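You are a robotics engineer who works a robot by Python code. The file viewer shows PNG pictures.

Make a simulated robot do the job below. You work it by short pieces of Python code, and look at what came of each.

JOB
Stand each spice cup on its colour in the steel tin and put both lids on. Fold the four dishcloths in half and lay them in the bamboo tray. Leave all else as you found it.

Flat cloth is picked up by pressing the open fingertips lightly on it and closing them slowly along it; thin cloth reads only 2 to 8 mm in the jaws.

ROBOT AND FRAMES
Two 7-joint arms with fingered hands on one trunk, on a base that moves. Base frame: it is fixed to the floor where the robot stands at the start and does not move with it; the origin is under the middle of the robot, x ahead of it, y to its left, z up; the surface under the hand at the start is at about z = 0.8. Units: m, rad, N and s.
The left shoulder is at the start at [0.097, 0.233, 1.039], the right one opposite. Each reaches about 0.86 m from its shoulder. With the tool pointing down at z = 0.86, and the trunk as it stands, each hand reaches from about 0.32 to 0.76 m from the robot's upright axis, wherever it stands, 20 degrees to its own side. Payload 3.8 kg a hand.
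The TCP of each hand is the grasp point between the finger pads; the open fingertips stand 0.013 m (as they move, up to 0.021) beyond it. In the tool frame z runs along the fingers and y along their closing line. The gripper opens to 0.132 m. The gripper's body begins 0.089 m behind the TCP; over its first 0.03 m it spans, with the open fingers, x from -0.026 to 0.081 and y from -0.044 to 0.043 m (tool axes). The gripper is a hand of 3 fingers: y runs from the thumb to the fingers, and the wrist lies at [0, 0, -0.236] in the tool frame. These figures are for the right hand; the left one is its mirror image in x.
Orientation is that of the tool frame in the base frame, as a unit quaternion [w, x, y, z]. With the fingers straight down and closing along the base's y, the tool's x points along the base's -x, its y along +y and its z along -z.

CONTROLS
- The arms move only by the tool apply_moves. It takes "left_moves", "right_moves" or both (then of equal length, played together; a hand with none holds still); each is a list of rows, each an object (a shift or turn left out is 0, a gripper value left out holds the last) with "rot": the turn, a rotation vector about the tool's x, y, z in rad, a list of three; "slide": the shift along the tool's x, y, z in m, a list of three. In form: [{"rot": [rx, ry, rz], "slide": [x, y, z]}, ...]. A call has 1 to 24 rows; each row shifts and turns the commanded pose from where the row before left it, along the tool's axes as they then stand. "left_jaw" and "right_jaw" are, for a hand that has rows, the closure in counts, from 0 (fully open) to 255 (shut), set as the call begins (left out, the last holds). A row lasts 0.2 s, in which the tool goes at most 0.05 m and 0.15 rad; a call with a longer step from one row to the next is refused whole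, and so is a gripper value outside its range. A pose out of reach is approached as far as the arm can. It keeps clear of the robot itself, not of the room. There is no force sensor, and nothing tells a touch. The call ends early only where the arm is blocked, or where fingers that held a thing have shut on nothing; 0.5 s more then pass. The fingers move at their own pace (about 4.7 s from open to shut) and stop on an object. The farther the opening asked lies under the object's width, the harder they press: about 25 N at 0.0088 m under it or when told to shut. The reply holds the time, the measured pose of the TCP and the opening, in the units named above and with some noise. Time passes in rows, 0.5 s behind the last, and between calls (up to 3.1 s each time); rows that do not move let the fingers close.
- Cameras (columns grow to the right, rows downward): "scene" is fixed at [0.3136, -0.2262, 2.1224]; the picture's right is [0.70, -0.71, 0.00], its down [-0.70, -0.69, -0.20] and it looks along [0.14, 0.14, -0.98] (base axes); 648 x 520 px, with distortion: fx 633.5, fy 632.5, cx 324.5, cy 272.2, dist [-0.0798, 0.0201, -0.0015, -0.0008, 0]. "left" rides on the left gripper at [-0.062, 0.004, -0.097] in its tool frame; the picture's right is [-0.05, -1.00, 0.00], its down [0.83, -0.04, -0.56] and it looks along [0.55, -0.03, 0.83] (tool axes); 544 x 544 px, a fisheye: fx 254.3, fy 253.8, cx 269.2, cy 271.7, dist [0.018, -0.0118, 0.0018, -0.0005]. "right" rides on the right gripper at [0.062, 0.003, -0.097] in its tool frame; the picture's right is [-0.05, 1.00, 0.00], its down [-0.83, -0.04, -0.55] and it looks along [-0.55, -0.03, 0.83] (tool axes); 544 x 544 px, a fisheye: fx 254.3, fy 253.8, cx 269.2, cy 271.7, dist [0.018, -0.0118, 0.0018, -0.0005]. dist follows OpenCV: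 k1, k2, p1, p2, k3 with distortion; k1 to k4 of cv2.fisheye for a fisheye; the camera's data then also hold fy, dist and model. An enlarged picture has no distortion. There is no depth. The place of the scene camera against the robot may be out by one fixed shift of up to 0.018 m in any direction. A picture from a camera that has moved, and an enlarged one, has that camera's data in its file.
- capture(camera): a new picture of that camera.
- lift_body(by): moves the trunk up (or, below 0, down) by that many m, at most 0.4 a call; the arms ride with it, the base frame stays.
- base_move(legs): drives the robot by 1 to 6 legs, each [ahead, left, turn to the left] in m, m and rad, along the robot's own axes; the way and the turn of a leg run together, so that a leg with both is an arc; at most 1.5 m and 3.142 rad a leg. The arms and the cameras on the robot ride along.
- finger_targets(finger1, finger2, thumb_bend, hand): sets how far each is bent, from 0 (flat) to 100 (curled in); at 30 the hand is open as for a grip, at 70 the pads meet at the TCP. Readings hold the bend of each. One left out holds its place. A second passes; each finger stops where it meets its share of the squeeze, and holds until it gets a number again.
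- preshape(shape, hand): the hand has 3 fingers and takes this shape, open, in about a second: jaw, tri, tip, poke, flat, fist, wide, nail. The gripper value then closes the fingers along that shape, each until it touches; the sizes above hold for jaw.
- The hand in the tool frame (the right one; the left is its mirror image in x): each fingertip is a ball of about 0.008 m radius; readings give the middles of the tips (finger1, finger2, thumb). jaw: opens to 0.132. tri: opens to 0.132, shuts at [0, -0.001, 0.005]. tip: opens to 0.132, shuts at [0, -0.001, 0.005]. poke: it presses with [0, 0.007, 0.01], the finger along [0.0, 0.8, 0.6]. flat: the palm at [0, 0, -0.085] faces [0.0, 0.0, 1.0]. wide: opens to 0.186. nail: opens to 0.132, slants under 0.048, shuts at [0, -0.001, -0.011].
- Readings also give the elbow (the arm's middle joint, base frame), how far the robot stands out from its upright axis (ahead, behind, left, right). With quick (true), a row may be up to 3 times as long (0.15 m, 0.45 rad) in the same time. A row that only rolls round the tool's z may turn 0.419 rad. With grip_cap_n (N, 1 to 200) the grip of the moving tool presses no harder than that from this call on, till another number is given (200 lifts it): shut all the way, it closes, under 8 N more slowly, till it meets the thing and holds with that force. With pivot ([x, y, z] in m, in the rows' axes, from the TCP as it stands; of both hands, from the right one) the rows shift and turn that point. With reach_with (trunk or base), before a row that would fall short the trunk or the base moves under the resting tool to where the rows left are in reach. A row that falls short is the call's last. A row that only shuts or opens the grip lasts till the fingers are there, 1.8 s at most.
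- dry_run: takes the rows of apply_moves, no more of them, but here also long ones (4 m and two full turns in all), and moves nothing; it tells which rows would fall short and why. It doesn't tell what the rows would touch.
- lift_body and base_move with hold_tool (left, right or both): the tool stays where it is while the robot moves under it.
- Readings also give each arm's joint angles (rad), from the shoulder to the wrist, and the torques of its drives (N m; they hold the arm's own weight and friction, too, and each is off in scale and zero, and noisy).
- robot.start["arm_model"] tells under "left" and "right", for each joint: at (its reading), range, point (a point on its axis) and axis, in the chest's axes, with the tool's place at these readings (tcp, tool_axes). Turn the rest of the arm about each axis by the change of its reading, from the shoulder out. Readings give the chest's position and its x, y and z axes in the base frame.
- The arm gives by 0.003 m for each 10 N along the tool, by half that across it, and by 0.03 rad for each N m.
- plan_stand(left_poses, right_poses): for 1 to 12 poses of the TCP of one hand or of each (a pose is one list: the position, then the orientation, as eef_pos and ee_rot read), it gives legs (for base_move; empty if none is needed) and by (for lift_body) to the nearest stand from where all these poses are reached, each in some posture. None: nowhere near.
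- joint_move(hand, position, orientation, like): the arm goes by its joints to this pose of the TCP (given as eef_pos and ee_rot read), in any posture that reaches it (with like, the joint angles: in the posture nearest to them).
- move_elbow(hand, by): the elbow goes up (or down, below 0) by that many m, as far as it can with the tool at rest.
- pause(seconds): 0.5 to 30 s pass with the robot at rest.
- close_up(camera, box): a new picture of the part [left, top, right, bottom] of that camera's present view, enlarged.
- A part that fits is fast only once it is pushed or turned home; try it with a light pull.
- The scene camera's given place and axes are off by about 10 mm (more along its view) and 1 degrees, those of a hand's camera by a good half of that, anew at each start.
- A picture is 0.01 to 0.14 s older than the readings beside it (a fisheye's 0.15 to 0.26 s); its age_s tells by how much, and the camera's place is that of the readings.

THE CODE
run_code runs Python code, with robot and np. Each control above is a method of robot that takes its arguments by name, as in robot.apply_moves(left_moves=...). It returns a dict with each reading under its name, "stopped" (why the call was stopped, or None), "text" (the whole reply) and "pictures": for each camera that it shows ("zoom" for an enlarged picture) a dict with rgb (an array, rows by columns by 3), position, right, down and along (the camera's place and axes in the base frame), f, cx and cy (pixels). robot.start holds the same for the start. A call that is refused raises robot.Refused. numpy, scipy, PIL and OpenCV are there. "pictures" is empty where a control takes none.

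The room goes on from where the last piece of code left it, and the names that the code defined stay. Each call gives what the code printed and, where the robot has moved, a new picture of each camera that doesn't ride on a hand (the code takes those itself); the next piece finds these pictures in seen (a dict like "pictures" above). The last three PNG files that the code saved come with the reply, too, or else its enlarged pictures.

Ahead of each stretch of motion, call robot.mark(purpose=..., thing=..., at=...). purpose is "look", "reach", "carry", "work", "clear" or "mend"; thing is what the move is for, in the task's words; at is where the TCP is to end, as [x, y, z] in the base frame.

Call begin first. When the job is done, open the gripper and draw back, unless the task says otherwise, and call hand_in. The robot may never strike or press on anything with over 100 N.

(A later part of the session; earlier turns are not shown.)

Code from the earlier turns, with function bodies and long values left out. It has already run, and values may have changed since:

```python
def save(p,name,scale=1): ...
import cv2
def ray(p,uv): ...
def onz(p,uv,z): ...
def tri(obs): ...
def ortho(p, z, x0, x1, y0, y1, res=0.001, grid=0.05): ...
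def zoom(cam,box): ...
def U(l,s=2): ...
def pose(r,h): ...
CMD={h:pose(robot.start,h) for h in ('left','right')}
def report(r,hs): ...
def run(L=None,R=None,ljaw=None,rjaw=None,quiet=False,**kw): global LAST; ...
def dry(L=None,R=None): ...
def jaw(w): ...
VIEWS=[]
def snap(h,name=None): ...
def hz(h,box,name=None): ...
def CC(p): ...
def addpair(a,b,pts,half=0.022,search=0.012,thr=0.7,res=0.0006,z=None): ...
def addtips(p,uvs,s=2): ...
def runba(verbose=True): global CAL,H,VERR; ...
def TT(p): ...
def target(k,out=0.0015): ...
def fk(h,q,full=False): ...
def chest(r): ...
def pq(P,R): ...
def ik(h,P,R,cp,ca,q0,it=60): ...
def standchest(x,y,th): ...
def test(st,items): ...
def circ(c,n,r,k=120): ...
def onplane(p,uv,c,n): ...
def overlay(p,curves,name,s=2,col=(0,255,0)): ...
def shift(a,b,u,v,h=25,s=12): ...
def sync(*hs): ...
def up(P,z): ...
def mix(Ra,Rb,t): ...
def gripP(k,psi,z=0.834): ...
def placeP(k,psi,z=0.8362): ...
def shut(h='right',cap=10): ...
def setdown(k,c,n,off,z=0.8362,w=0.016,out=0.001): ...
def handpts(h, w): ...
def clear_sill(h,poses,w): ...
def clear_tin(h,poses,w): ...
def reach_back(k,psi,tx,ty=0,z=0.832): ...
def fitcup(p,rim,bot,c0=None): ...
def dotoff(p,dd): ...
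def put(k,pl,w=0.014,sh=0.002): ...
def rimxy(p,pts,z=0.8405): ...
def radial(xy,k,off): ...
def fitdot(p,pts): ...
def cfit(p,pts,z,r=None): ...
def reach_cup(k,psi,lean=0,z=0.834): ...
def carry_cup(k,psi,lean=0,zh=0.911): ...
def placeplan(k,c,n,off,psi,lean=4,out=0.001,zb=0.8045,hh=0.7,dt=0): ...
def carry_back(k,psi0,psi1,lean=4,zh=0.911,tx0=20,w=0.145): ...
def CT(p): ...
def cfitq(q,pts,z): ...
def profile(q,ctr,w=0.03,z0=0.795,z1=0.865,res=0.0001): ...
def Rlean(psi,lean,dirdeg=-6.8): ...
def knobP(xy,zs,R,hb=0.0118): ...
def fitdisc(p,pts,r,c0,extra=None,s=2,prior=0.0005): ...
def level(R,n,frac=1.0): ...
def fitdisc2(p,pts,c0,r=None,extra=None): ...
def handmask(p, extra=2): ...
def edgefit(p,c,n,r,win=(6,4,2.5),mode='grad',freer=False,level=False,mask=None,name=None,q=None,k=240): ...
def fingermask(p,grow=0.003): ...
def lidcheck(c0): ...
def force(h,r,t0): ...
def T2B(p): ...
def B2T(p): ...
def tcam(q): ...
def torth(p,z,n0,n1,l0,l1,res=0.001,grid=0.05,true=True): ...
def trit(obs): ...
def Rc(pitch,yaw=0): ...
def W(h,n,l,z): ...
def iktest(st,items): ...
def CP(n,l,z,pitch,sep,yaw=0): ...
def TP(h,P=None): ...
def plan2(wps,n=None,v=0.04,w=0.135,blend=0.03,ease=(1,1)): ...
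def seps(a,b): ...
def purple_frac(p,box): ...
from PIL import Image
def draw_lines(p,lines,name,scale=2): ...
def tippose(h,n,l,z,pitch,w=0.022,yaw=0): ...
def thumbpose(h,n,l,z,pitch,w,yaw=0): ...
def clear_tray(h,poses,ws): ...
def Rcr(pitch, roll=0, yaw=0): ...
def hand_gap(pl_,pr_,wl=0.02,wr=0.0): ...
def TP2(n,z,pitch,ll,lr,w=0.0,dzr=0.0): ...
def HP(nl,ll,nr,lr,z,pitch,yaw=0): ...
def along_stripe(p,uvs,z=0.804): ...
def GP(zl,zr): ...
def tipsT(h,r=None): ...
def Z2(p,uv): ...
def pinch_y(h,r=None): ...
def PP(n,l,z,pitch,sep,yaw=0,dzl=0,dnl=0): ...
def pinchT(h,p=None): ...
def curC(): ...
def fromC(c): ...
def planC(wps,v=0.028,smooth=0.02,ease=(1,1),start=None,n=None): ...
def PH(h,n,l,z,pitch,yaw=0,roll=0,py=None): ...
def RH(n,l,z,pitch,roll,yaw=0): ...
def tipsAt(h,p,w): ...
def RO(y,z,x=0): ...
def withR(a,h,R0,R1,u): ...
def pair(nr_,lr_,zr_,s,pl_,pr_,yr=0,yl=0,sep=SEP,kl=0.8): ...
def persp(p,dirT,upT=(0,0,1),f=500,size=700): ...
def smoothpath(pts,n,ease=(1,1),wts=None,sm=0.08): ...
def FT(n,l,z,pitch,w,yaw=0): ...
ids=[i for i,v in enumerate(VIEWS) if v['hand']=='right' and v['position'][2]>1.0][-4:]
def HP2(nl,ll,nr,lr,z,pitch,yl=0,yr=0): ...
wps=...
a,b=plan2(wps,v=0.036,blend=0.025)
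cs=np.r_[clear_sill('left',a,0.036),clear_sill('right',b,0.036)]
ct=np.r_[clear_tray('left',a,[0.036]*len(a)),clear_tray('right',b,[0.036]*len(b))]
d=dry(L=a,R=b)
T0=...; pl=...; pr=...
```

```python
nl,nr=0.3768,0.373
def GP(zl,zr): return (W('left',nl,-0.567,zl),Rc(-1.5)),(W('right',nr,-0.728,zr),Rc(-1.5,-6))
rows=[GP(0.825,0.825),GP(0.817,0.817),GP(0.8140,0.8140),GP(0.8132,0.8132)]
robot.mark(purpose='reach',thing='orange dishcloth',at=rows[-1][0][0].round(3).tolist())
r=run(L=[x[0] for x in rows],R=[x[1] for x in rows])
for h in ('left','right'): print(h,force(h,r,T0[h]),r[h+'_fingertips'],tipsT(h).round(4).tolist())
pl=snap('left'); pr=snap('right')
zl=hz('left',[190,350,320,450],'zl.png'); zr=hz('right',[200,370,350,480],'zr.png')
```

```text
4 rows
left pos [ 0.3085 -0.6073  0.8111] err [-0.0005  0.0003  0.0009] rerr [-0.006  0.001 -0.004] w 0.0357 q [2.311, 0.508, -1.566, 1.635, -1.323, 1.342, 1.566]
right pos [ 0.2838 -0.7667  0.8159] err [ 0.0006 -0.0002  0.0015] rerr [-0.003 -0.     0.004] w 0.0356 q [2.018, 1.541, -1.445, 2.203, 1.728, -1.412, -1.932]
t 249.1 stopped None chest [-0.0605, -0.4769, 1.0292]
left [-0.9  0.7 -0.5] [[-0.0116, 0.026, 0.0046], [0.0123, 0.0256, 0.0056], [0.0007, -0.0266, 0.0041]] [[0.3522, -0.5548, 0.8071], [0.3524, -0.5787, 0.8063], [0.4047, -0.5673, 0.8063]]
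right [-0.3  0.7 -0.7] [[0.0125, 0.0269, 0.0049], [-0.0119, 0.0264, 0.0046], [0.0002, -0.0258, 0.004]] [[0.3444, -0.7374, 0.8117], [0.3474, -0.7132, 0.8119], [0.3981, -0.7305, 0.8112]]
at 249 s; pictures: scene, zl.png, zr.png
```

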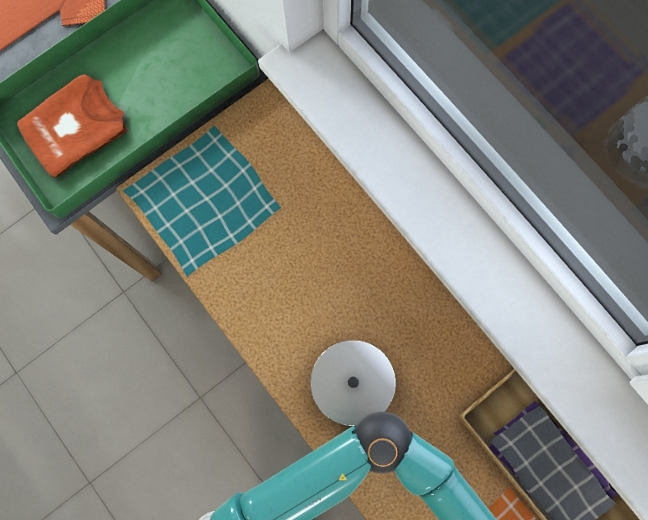

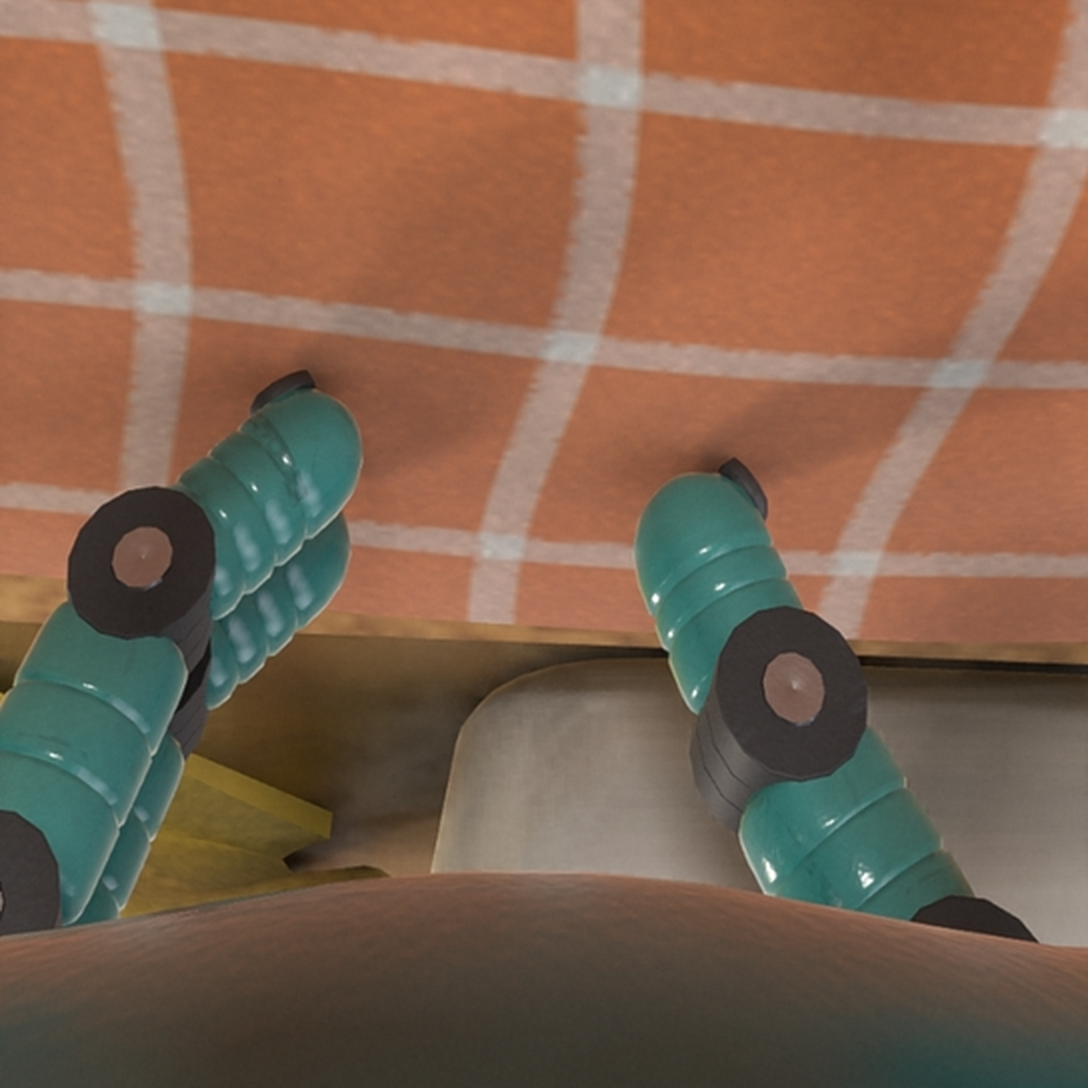

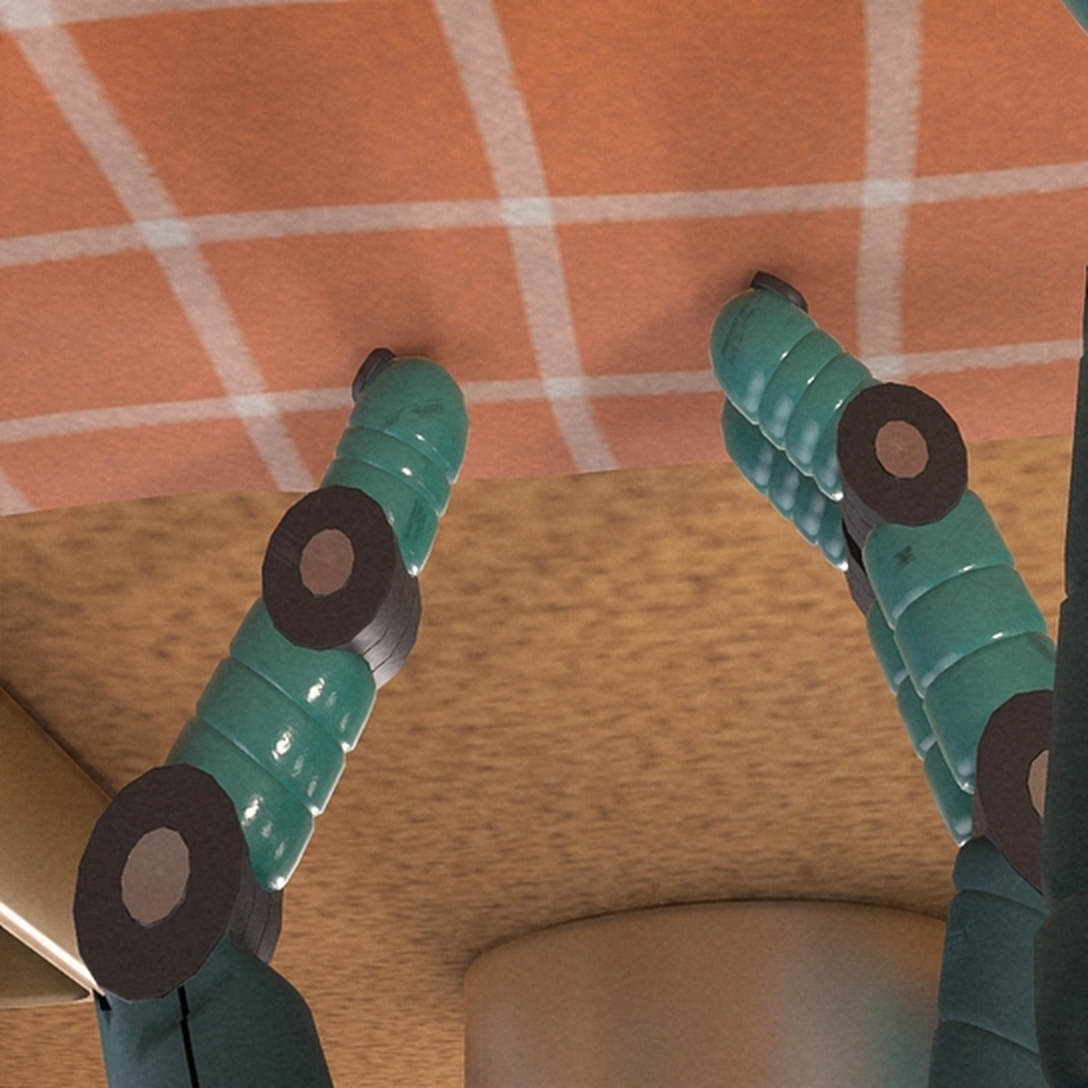

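```python
def planefit(p1,p2,box,zs=np.arange(0.790,0.815,0.0005)):
    n0,n1,l0,l1=box; res=0.0007; best=[]
    def g(p,z):
        im=ortho(tcam(CC(p)),z,n0,n1,l0,l1,res,0).astype(np.float32); hsv=cv2.cvtColor(im.astype(np.uint8),cv2.COLOR_RGB2HSV)
        m=~((hsv[...,0]>70)&(hsv[...,0]<105)&(hsv[...,1]>70))&(im.sum(2)>90); m=cv2.erode(m.astype(np.uint8),np.ones((9,9)))>0
        y=im[...,2]; y=y-cv2.GaussianBlur(y,(0,0),8); return y,m
    for z in zs:
        (A,ma),(B,mb)=g(p1,z),g(p2,z); sc=[]
        for dx in (-1,0,1):
            for dy in (-1,0,1):
                m=ma&np.roll(mb,(dx,dy),(0,1)); sc.append(np.corrcoef(A[m],np.roll(B,(dx,dy),(0,1))[m])[0,1])
        best.append(max(sc))
    k=int(np.argmax(best)); return zs[k],best[k]
N=len(VIEWS)
for nm,i,j,box in [('grey R',85,87,(0.26,0.49,-0.50,-0.46)),('orange R',N-3,N-1,(0.25,0.49,-0.772,-0.725)),('grey L',84,86,(0.26,0.49,-0.31,-0.27)),('orange L',N-4,N-2,(0.26,0.49,-0.57,-0.52))]:
    z,c=planefit(VIEWS[i],VIEWS[j],box); print(nm,VIEWS[j]['hand'],round(z,4),round(c,2),'TCP above cloth',round(VIEWS[j]['tool'][0][2]-z,4))
```

```text
grey R right 0.8075 0.87 TCP above cloth 0.0079
orange R right 0.8145 0.96 TCP above cloth 0.0014
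grey L left 0.8105 0.36 TCP above cloth 0.0013
orange L left 0.8145 0.95 TCP above cloth -0.0034
at 249 s; pictures: none, as the robot has not moved
```

```python
robot.mark(purpose='work',thing='orange dishcloth (pinch its midline)',at=CMD['left'][0].round(3).tolist())
rows=[GP(0.8132-0.0016*k,0.8132-0.0011*k) for k in (0.5,0.8,1.0,1.0)]
r=run(L=[x[0] for x in rows],R=[x[1] for x in rows],ljaw=jaw(0.016),rjaw=jaw(0.016))
for h in ('left','right'): print(h,force(h,r,T0[h]),r[h+'_fingertips'])
pl=snap('left'); pr=snap('right')
zl=hz('left',[170,130,370,400],'zl.png'); zr=hz('right',[160,120,360,400],'zr.png')
```

```text
STOPPED time: 251.1
left_eef_pos: [0.3068, -0.6071, 0.8113]
left_ee_rot: [-0.011, -0.663, 0.749, 0.009]
left_gripper_width: 0.0165
left_shape: jaw
left_bend: [65.0, 65.0, 65.0]
left_fingertips: [[-0.0117, 0.0158, 0.0057], [0.0125, 0.0167, 0.0053], [-0.0002, -0.0172, 0.0039]]
left_joint angles: [2.313, 0.508, -1.566, 1.639, -1.321, 1.344, 1.571]
left_joint torques: [15.25, 4.6, 5.81, -0.84, -0.14, -0.24, 0.03]
left_elbow: [0.3221, -0.3141, 1.1069]
right_eef_pos: [0.2829, -0.7667, 0.8159]
right_ee_rot: [-0.01, -0.626, 0.78, 0.01]
right_gripper_width: 0.0162
right_shape: jaw
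right_bend: [65.0, 65.0, 65.0]
right_fingertips: [[0.0119, 0.0156, 0.0051], [-0.0114, 0.0162, 0.0044], [-0.0001, -0.0174, 0.0043]]
right_joint angles: [2.018, 1.543, -1.443, 2.203, 1.73, -1.412, -1.934]
right_joint torques: [9.2, 3.52, 5.18, -1.11, -0.39, 0.11, -0.03]
right_elbow: [0.1049, -0.9979, 1.0979]
left joints allow a turn about the tool's z of: [4.538, -2.094]
right joints allow a turn about the tool's z of: [4.887, -1.047]
trunk travel left (down, up): [-0.329, 0.152]
robot x, y, heading: [-0.1114, -0.4665, -0.114]
stands out: [0.5, 0.28, 0.3, 0.57]
chest position: [-0.0607, -0.4769, 1.0291]
chest axes: [[0.8552, -0.0961, -0.5093], [0.1116, 0.9938, -0.0001], [0.5061, -0.0568, 0.8606]]
stopped in row 3 (left hand): the held thing left the tool; the commanded pose is now the measured one
left pos [ 0.3068 -0.6071  0.8113] err [-0.0022  0.0005  0.0027] rerr [-0.004  0.002 -0.003] w 0.0165 q [2.313, 0.508, -1.566, 1.639, -1.321, 1.344, 1.571]
right pos [ 0.2829 -0.7667  0.8159] err [-0.0003 -0.0002  0.0026] rerr [-0.003  0.003  0.005] w 0.0162 q [2.018, 1.543, -1.443, 2.203, 1.73, -1.412, -1.934]
t 251.1 stopped stopped in row 3 (left hand): the held thing left the tool; the commanded pose is now the measured one chest [-0.0607, -0.4769, 1.0291]
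left [ 1.4 -0.7 -1.7] [[-0.0117, 0.0158, 0.0057], [0.0125, 0.0167, 0.0053], [-0.0002, -0.0172, 0.0039]]
right [ 1.3 -0.3  0.2] [[0.0119, 0.0156, 0.0051], [-0.0114, 0.0162, 0.0044], [-0.0001, -0.0174, 0.0043]]
at 252 s; pictures: scene, zl.png, zr.png
```

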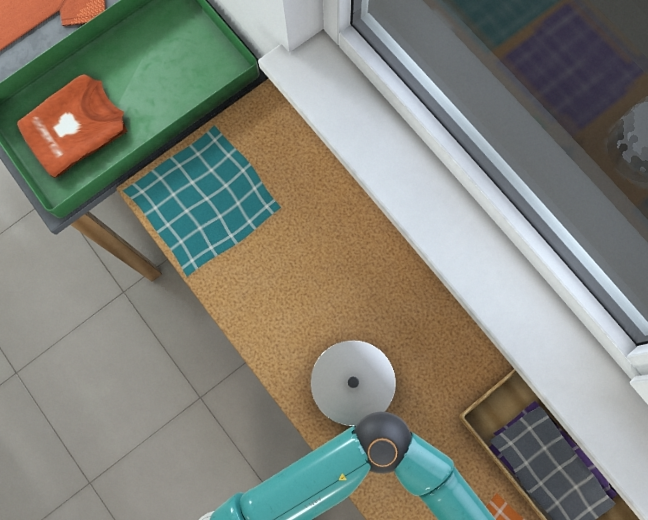

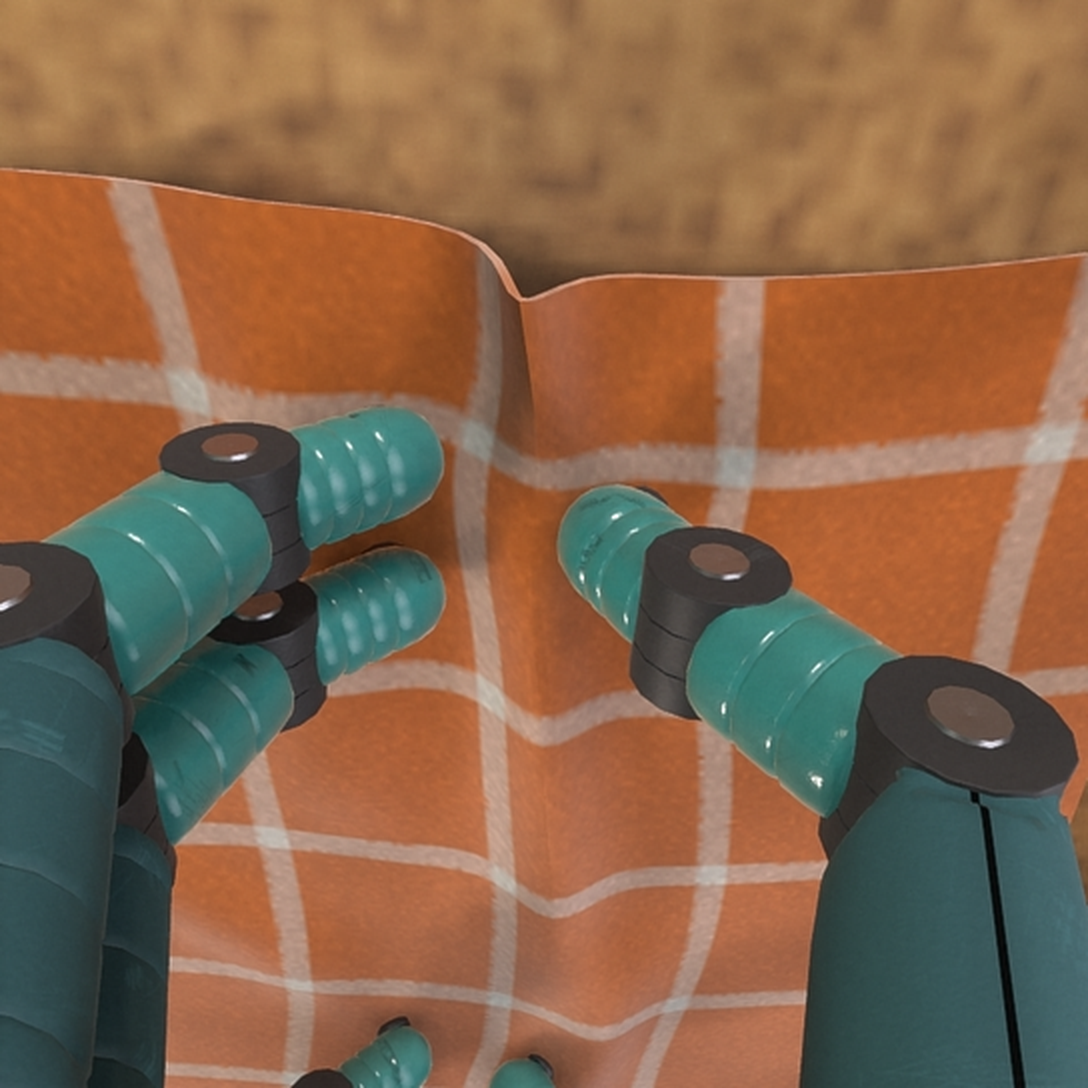

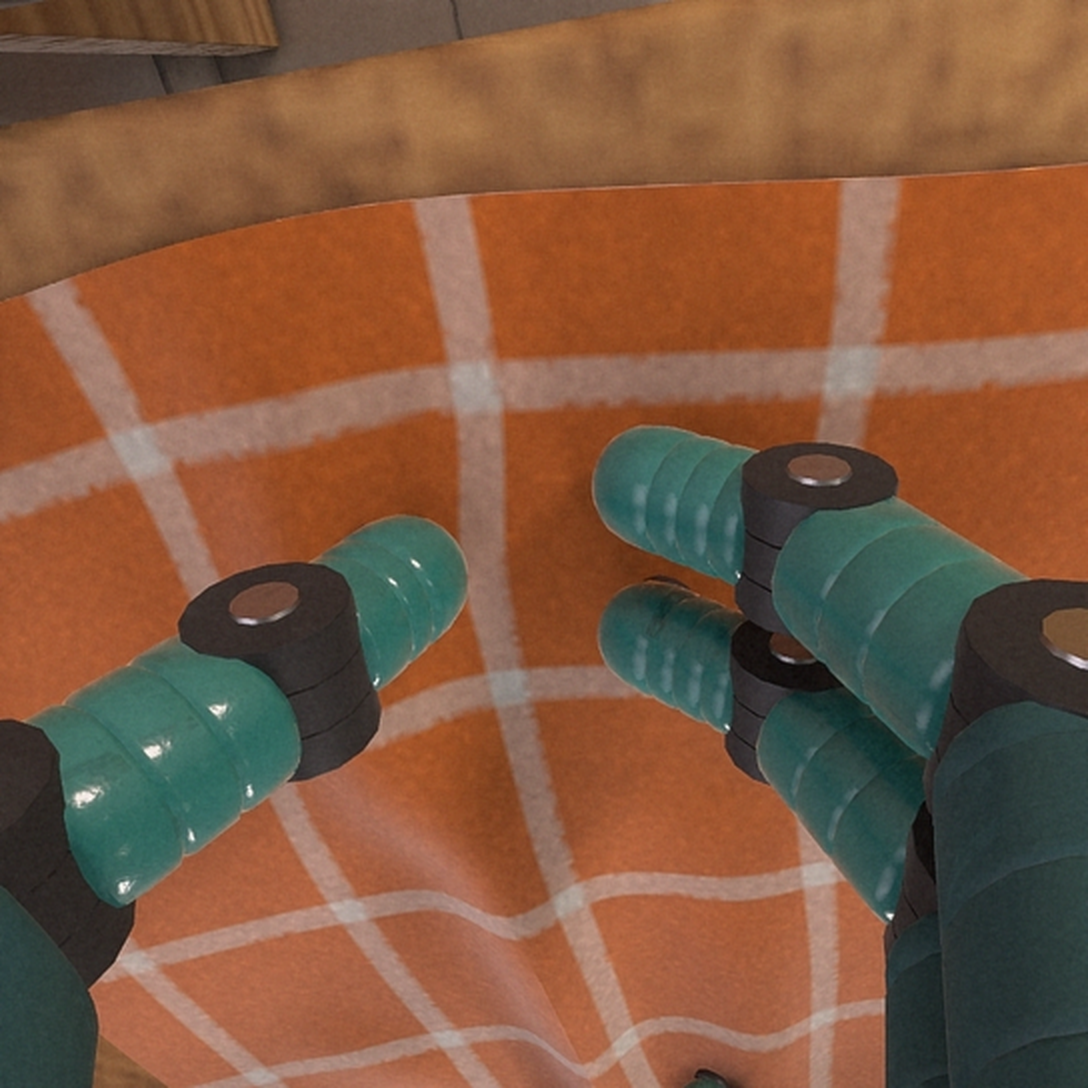

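```python
def lev(R_):
    y=B2T(R_[:,1]); x=B2T(R_[:,0]); return round(float(np.degrees(-np.arcsin(y[2]))),2),round(float(np.degrees(np.arcsin(x[2]))),2)
for i in (86,87,88,89,92,94,N-2,N-1,N,N+1): print(i,VIEWS[i]['hand'],lev(VIEWS[i]['tool'][1]),B2T(VIEWS[i]['tool'][0]).round(4),VIEWS[i]['tips'][:,2])
print(TP('left'),TP('right'))
zl=hz('left',[190,350,320,450],'zl.png'); zr=hz('right',[200,370,350,480],'zr.png')
oa=torth(pl,0.801,0.22,0.55,-0.80,-0.48,res=0.0006); ob=torth(pr,0.805,0.22,0.55,-0.80,-0.48,res=0.0006)
Image.fromarray(np.hstack([oa,ob])).save('o.png')
```

```text
86 left (-0.81, 0.05) [ 0.3794 -0.2902  0.8118] [0.0053 0.0057 0.004 ]
87 right (-1.06, -0.02) [ 0.373  -0.4674  0.8154] [0.0053 0.0049 0.004 ]
88 left (-0.98, -0.1) [ 0.3784 -0.2902  0.8101] [0.004  0.0018 0.0016]
89 right (-0.83, -0.28) [ 0.375  -0.4673  0.8162] [0.0048 0.0058 0.0053]
92 left (-1.29, 0.08) [ 0.3812 -0.2984  0.8117] [0.0061 0.005  0.004 ]
94 left (-1.38, 0.0) [ 0.3807 -0.2981  0.8097] [0.0026 0.0026 0.0015]
139 left (-1.52, 0.34) [ 0.3782 -0.5665  0.8111] [0.0046 0.0056 0.0041]
140 right (-1.45, 0.16) [ 0.3726 -0.7277  0.8159] [0.0049 0.0046 0.004 ]
141 left (-1.61, 0.26) [ 0.3765 -0.5665  0.8113] [0.0057 0.0053 0.0039]
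142 right (-1.61, 0.18) [ 0.3717 -0.7278  0.8159] [0.0051 0.0044 0.0043]
[ 0.37453894 -0.56673983  0.8143    ] [ 0.37274243 -0.72818825  0.8147    ]
at 252 s; pictures: zl.png, zr.png, o.png
```

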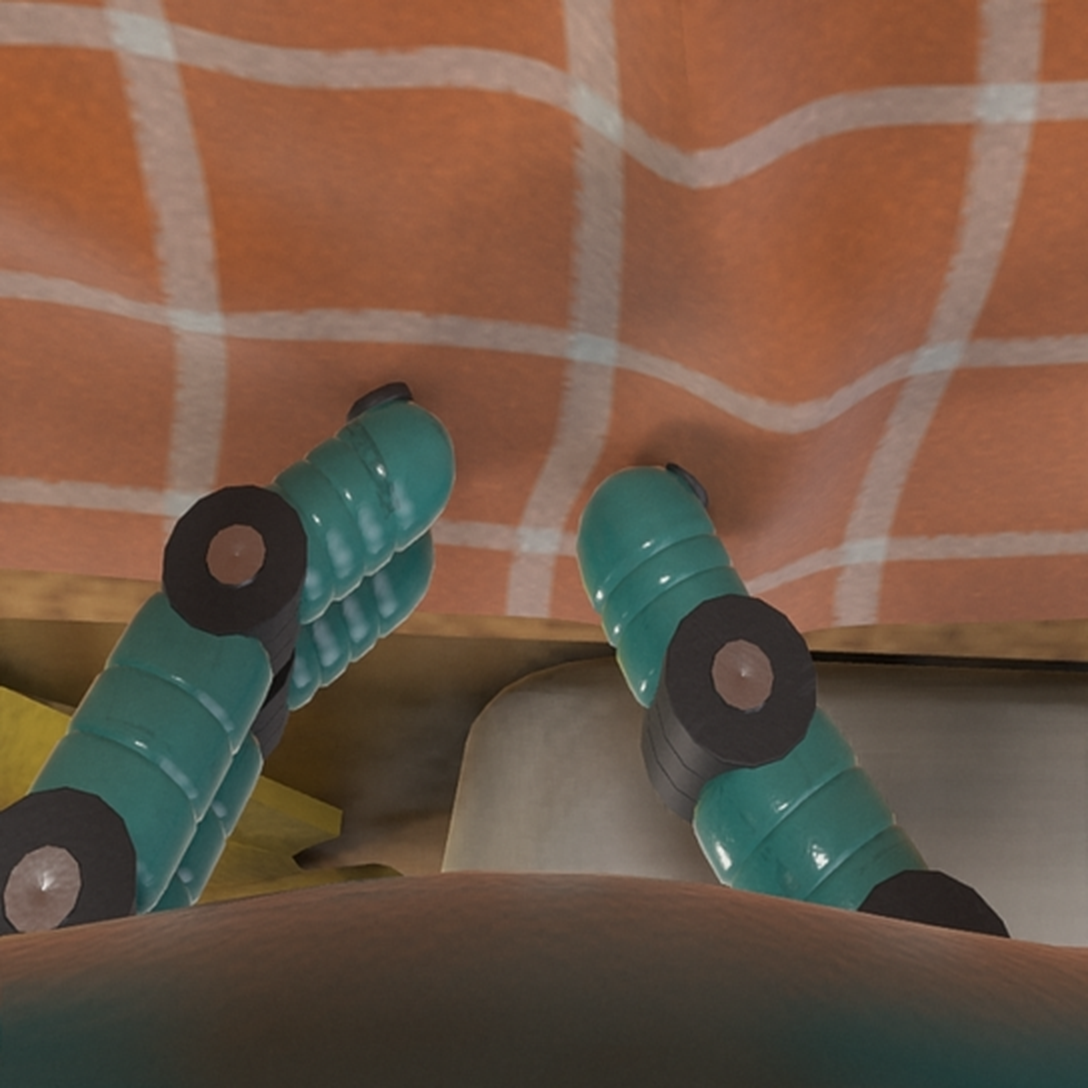

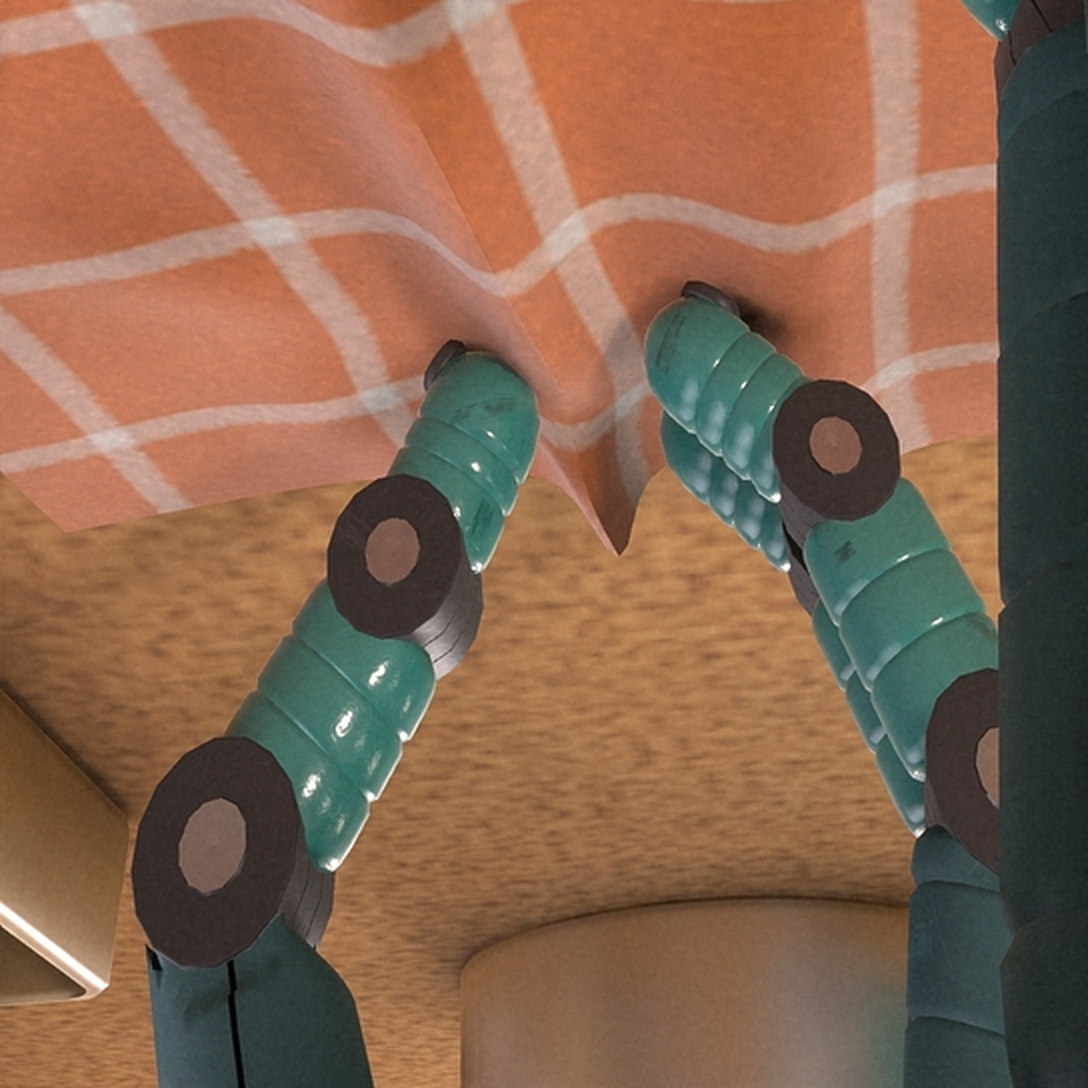

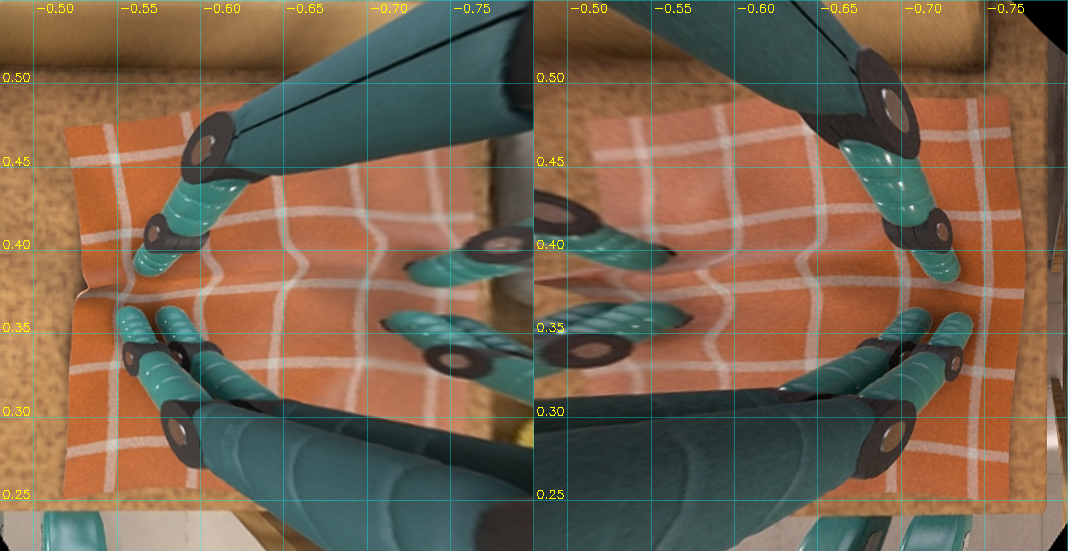

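```python
robot.mark(purpose='mend',thing='orange dishcloth (ridge was off the midline)',at=CMD['left'][0].round(3).tolist())
Lr=[(W('left',0.3745+0.0006*k,-0.567,0.8120),Rc(-1.5)) for k in range(1,7)]
Rr=[(W('right',0.3735,-0.728,z),Rc(-0.8,-6)) for z in (0.8175,0.818,0.818,0.818,0.815,0.8120)]
r=run(L=Lr,R=Rr,ljaw=jaw(0.042),rjaw=jaw(0.024))
for h in ('left','right'): print(h,force(h,r,T0[h]),r[h+'_fingertips'],lev(pose(r,h)[1]))
pl=snap('left'); pr=snap('right')
zl=hz('left',[170,130,370,400],'zl.png'); zr=hz('right',[160,120,360,400],'zr.png'); zl2=hz('left',[190,350,320,450],'zl2.png')
```

```text
6 rows
left pos [ 0.3101 -0.6088  0.8099] err [-0.0002 -0.001   0.0009] rerr [-0.006  0.001 -0.003] w 0.0363 q [2.307, 0.504, -1.566, 1.623, -1.323, 1.344, 1.559]
right pos [ 0.2841 -0.7666  0.815 ] err [0.0004 0.     0.0018] rerr [-0.    -0.001 -0.005] w 0.0251 q [2.011, 1.546, -1.442, 2.21, 1.716, -1.403, -1.92]
t 253.3 stopped None chest [-0.0609, -0.4768, 1.0292]
left [ 0.7  0.2 -2. ] [[-0.0119, 0.0252, 0.0047], [0.0115, 0.0262, 0.0047], [0.0004, -0.0248, 0.0032]] (-1.52, 0.34)
right [ 1.   1.7 -6.1] [[0.0117, 0.0191, 0.0043], [-0.0117, 0.0193, 0.0053], [-0.0004, -0.0212, 0.0047]] (-0.73, 0.0)
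at 254 s; pictures: scene, zl.png, zr.png, zl2.png
```

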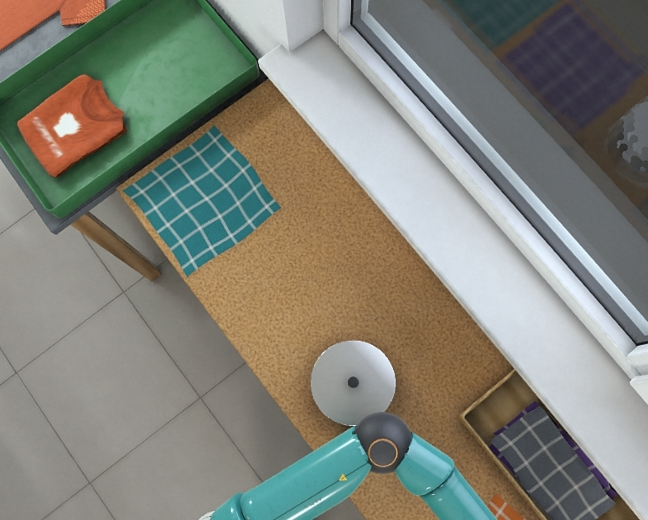

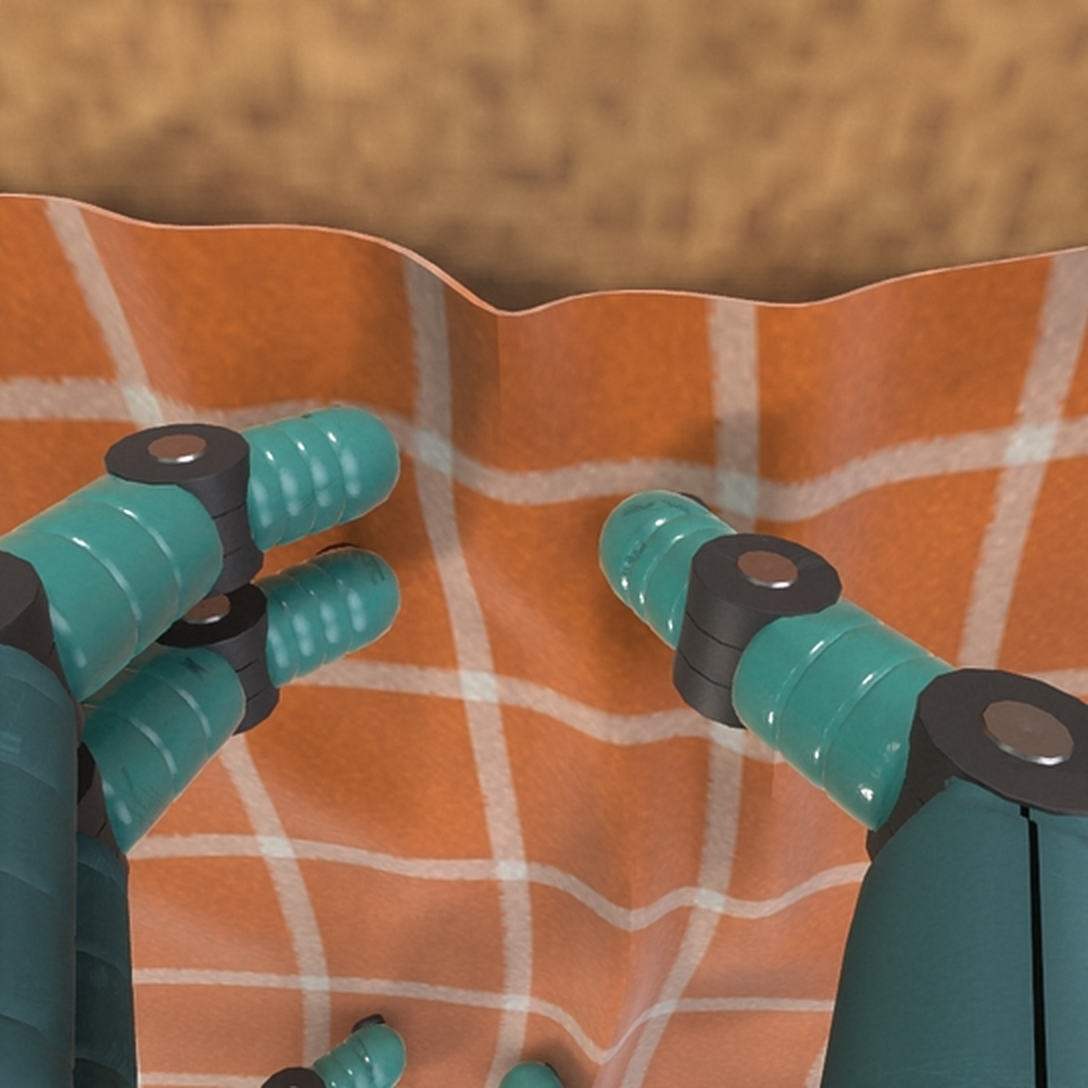

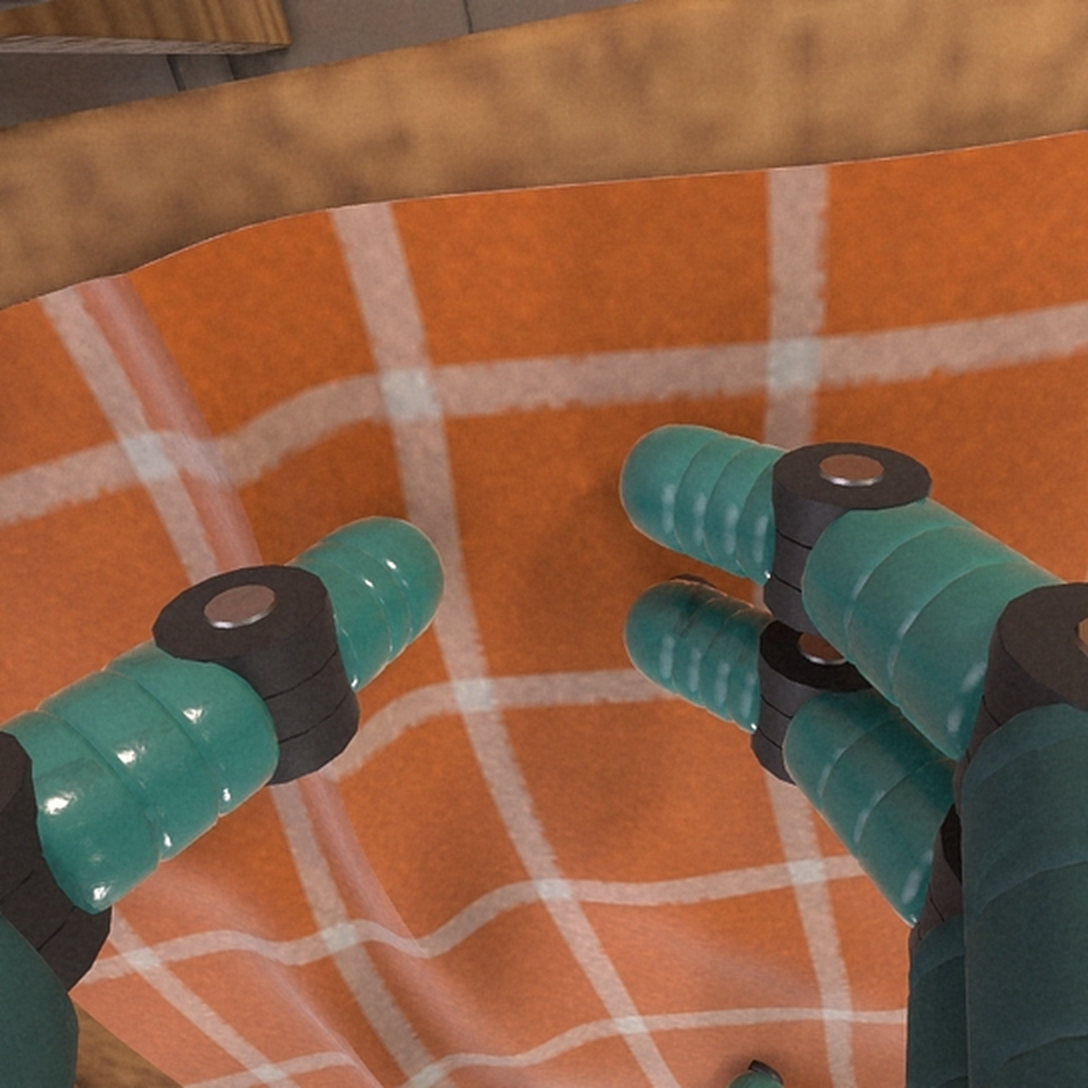

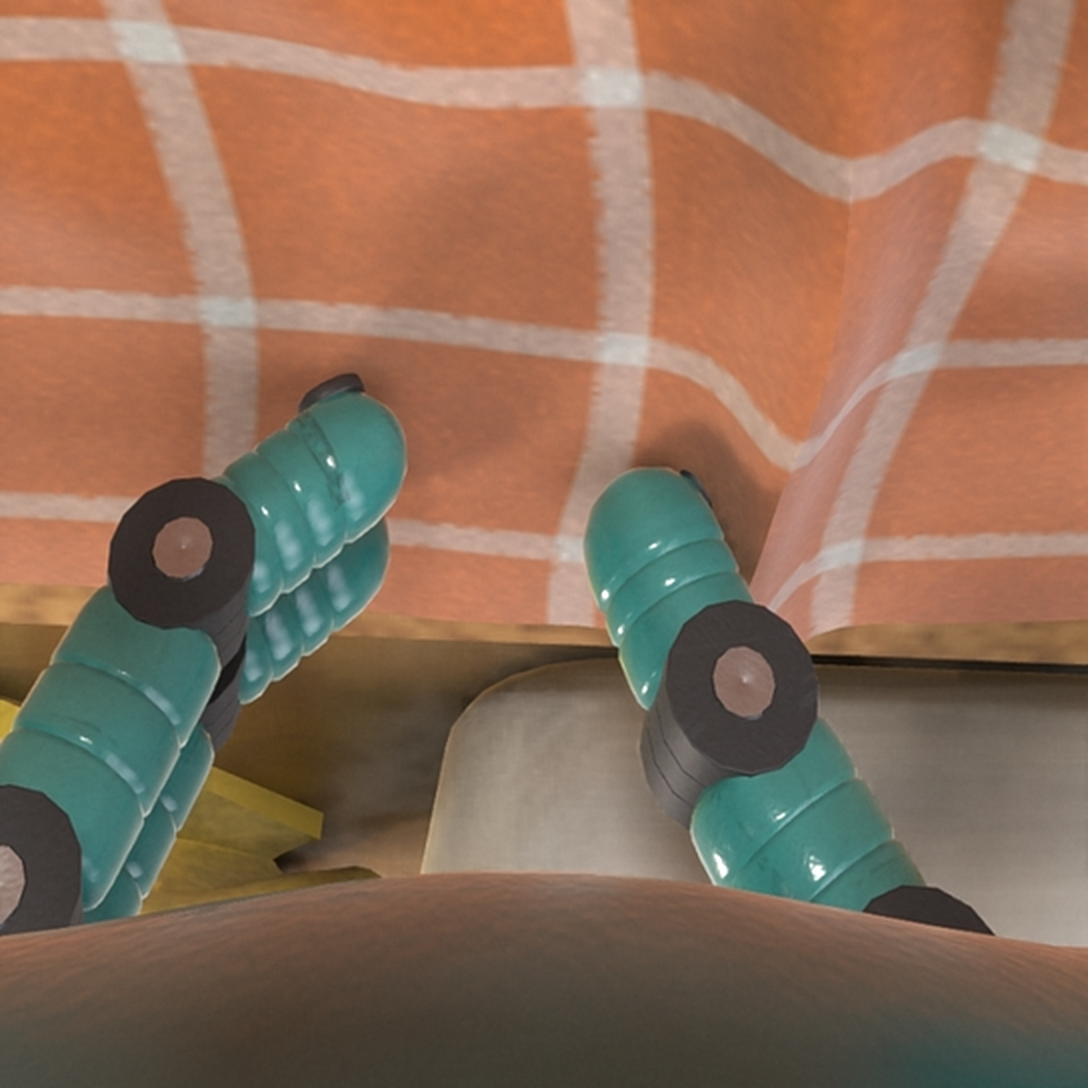

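```python
def T2(pa,ua,pb,ub):
    X,e=tri([(tcam(CC(pa)),U([ua])),(tcam(CC(pb)),U([ub]))]); return X,e[0]
pts={'4 mid':((622,349),(474,692)),'5 mid':((570,548),(411,395)),'3 mid':((612,88),(553,888)),'3 near':((146,42),(808,871)),'4 far':((922,357),(None)),'inner finger':((346,451),(679,636)),'thumb':((650,533),(380,580))}
for k,(ua,ub) in pts.items():
    if ub is None: continue
    X,e=T2(zl2,ua,zr,ub); print(k,X.round(4),round(e,4))
print(tipsT('right').round(4))
for nm,p,c,rad in (('inner R from left',zl2,(346,451),60),('thumb R from left',zl2,(650,533),66),('inner R',zr,(679,636),55),('thumb R',zr,(380,580),63),('outer R',zr,(680,486),61)):
    d=ray(p,U([c,(c[0]+rad,c[1])])); ang=np.arccos(d[0]@d[1]); idx={'i':1,'t':2,'o':0}[nm[0]]
    print(nm,'radius',round(np.sin(ang)*np.linalg.norm(tipsT('right')[idx]-B2T(p['position'])),4))
za=hz('left',[215,375,290,425],'za.png'); zb=hz('right',[235,385,330,450],'zb.png')
```

```text
4 mid [ 0.3888 -0.6988  0.8005] 0.0008
5 mid [ 0.3845 -0.75    0.7995] 0.0013
3 mid [ 0.3852 -0.6476  0.8025] 0.0005
3 near [ 0.3364 -0.644   0.8027] 0.0012
inner finger [ 0.3553 -0.7101  0.808 ] 0.0005
thumb [ 0.3943 -0.7275  0.808 ] 0.0012
[[ 0.3526 -0.7371  0.8109]
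 [ 0.3549 -0.7138  0.8099]
 [ 0.3939 -0.7295  0.81  ]]
inner R from left radius 0.0075
thumb R from left radius 0.0084
inner R radius 0.0082
thumb R radius 0.0089
outer R radius 0.0081
at 254 s; pictures: za.png, zb.png
```

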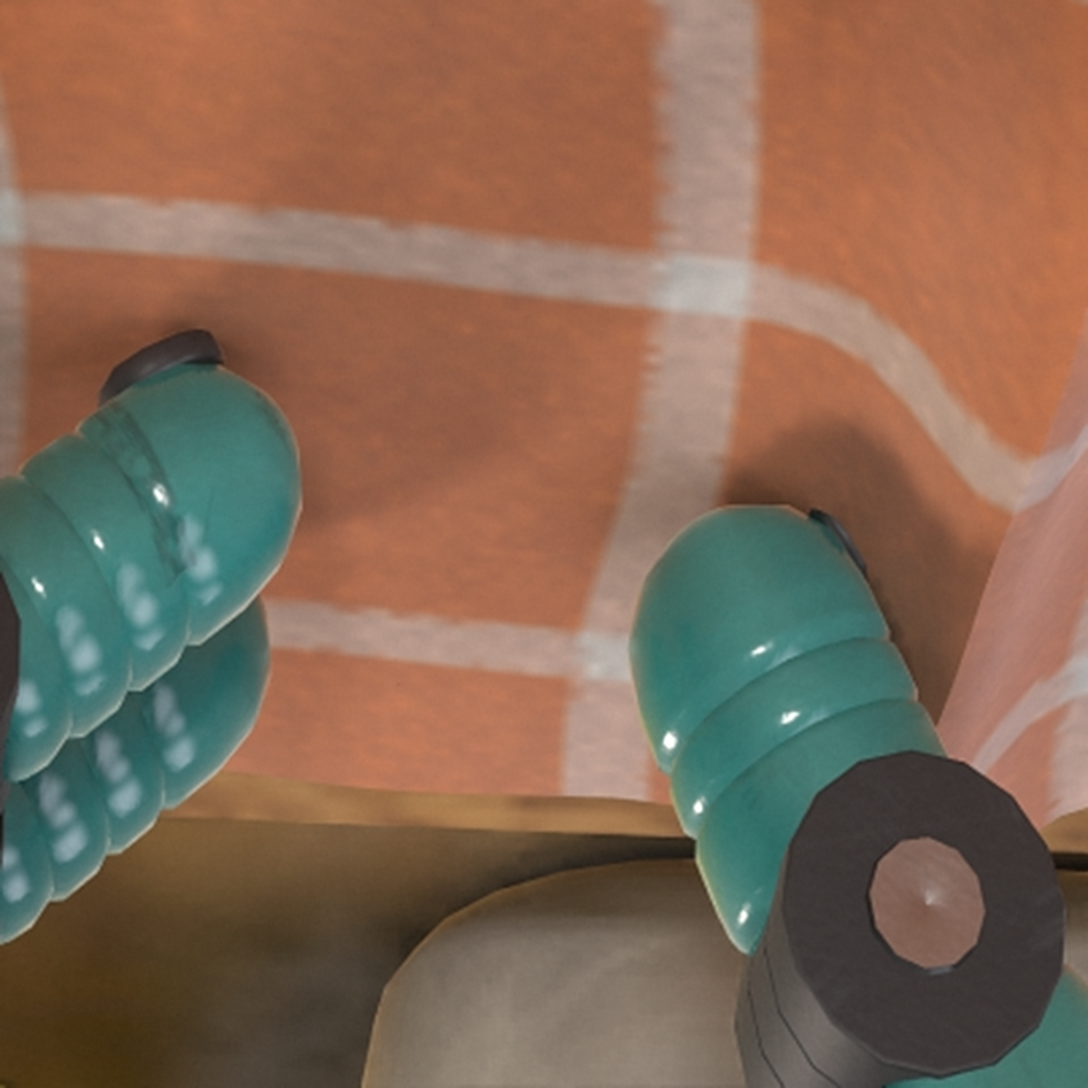

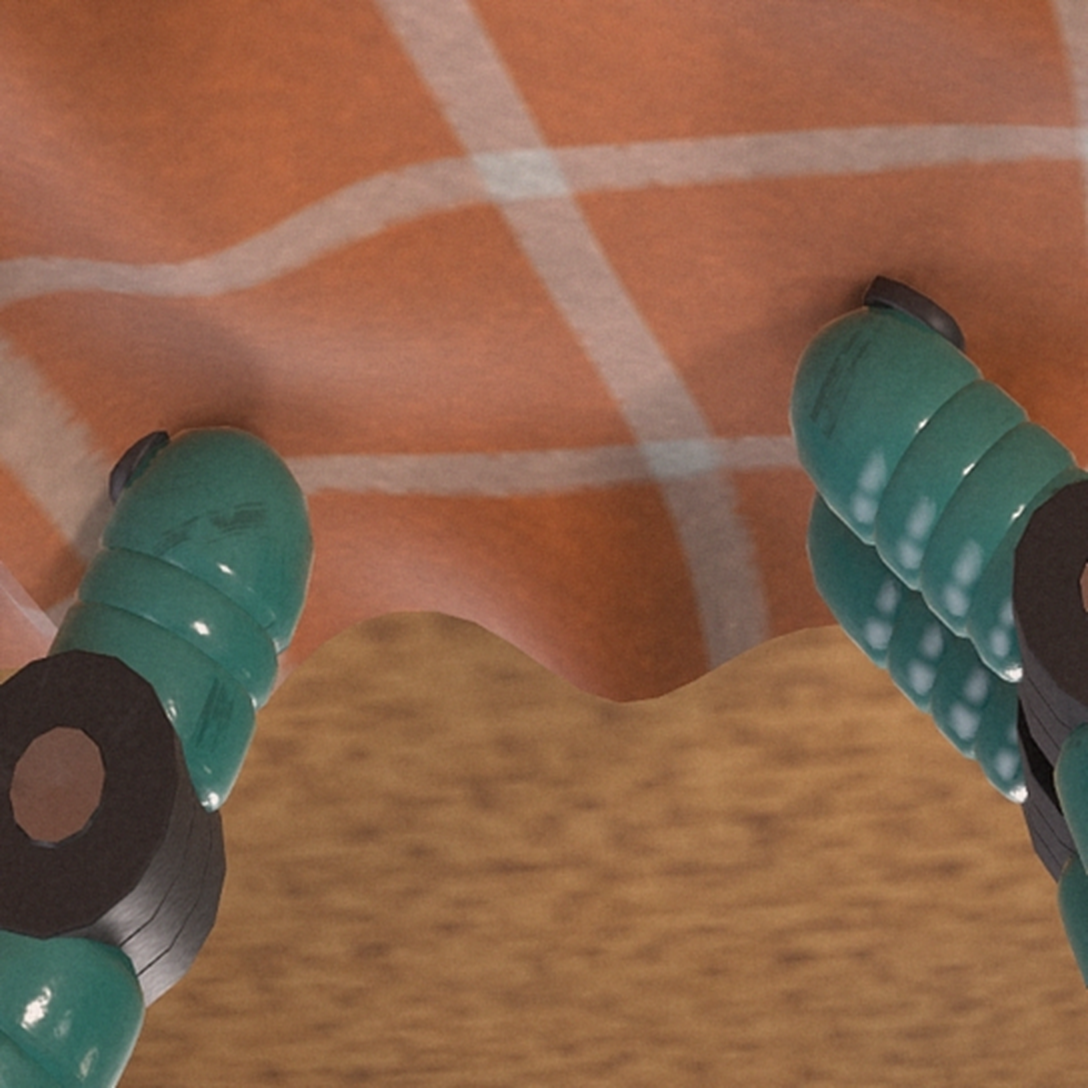

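```python
Lr=[(W('left',n_,l_,z),Rc(p_,y_)) for n_,l_,z,p_,y_ in ((0.378,-0.567,0.820,-1,0),(0.373,-0.568,0.824,-0.5,3),(0.368,-0.569,0.824,-0.1,6),(0.366,-0.569,0.822,-0.1,7))]
Rr=[(W('right',n_,-0.728,z),Rc(p_,-6)) for n_,z,p_ in ((0.3735,0.819,-0.5),(0.377,0.822,0.2),(0.380,0.822,0.4),(0.381,0.821,0.4))]
r=run(L=Lr,R=Rr,ljaw=jaw(0.024))
T0={h:np.array(r[h+'_joint torques']) for h in ('left','right')}
for h in ('left','right'): print(h,r[h+'_fingertips'],lev(pose(r,h)[1]))
pl=snap('left'); pr=snap('right')
zl=hz('left',[170,130,370,400],'zl.png'); zr=hz('right',[160,120,360,400],'zr.png')
```

```text
4 rows
left pos [ 0.2988 -0.6084  0.8181] err [ 0.0007 -0.0001 -0.0009] rerr [-0.003  0.004  0.002] w 0.0231 q [2.342, 0.508, -1.569, 1.677, -1.326, 1.337, 1.742]
right pos [ 0.2914 -0.7672  0.8211] err [ 0.0003  0.0003 -0.0011] rerr [ 0.001  0.004 -0.005] w 0.0246 q [2.019, 1.541, -1.429, 2.197, 1.716, -1.415, -1.925]
t 255.1 stopped None chest [-0.0603, -0.477, 1.0291]
left [[-0.0122, 0.019, 0.0055], [0.0126, 0.0184, 0.0048], [-0.0001, -0.019, 0.0041]] (-0.32, 0.16)
right [[0.0117, 0.0191, 0.0043], [-0.0123, 0.0199, 0.0058], [-0.0004, -0.0212, 0.0047]] (0.16, -0.02)
at 255 s; pictures: scene, zl.png, zr.png
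```

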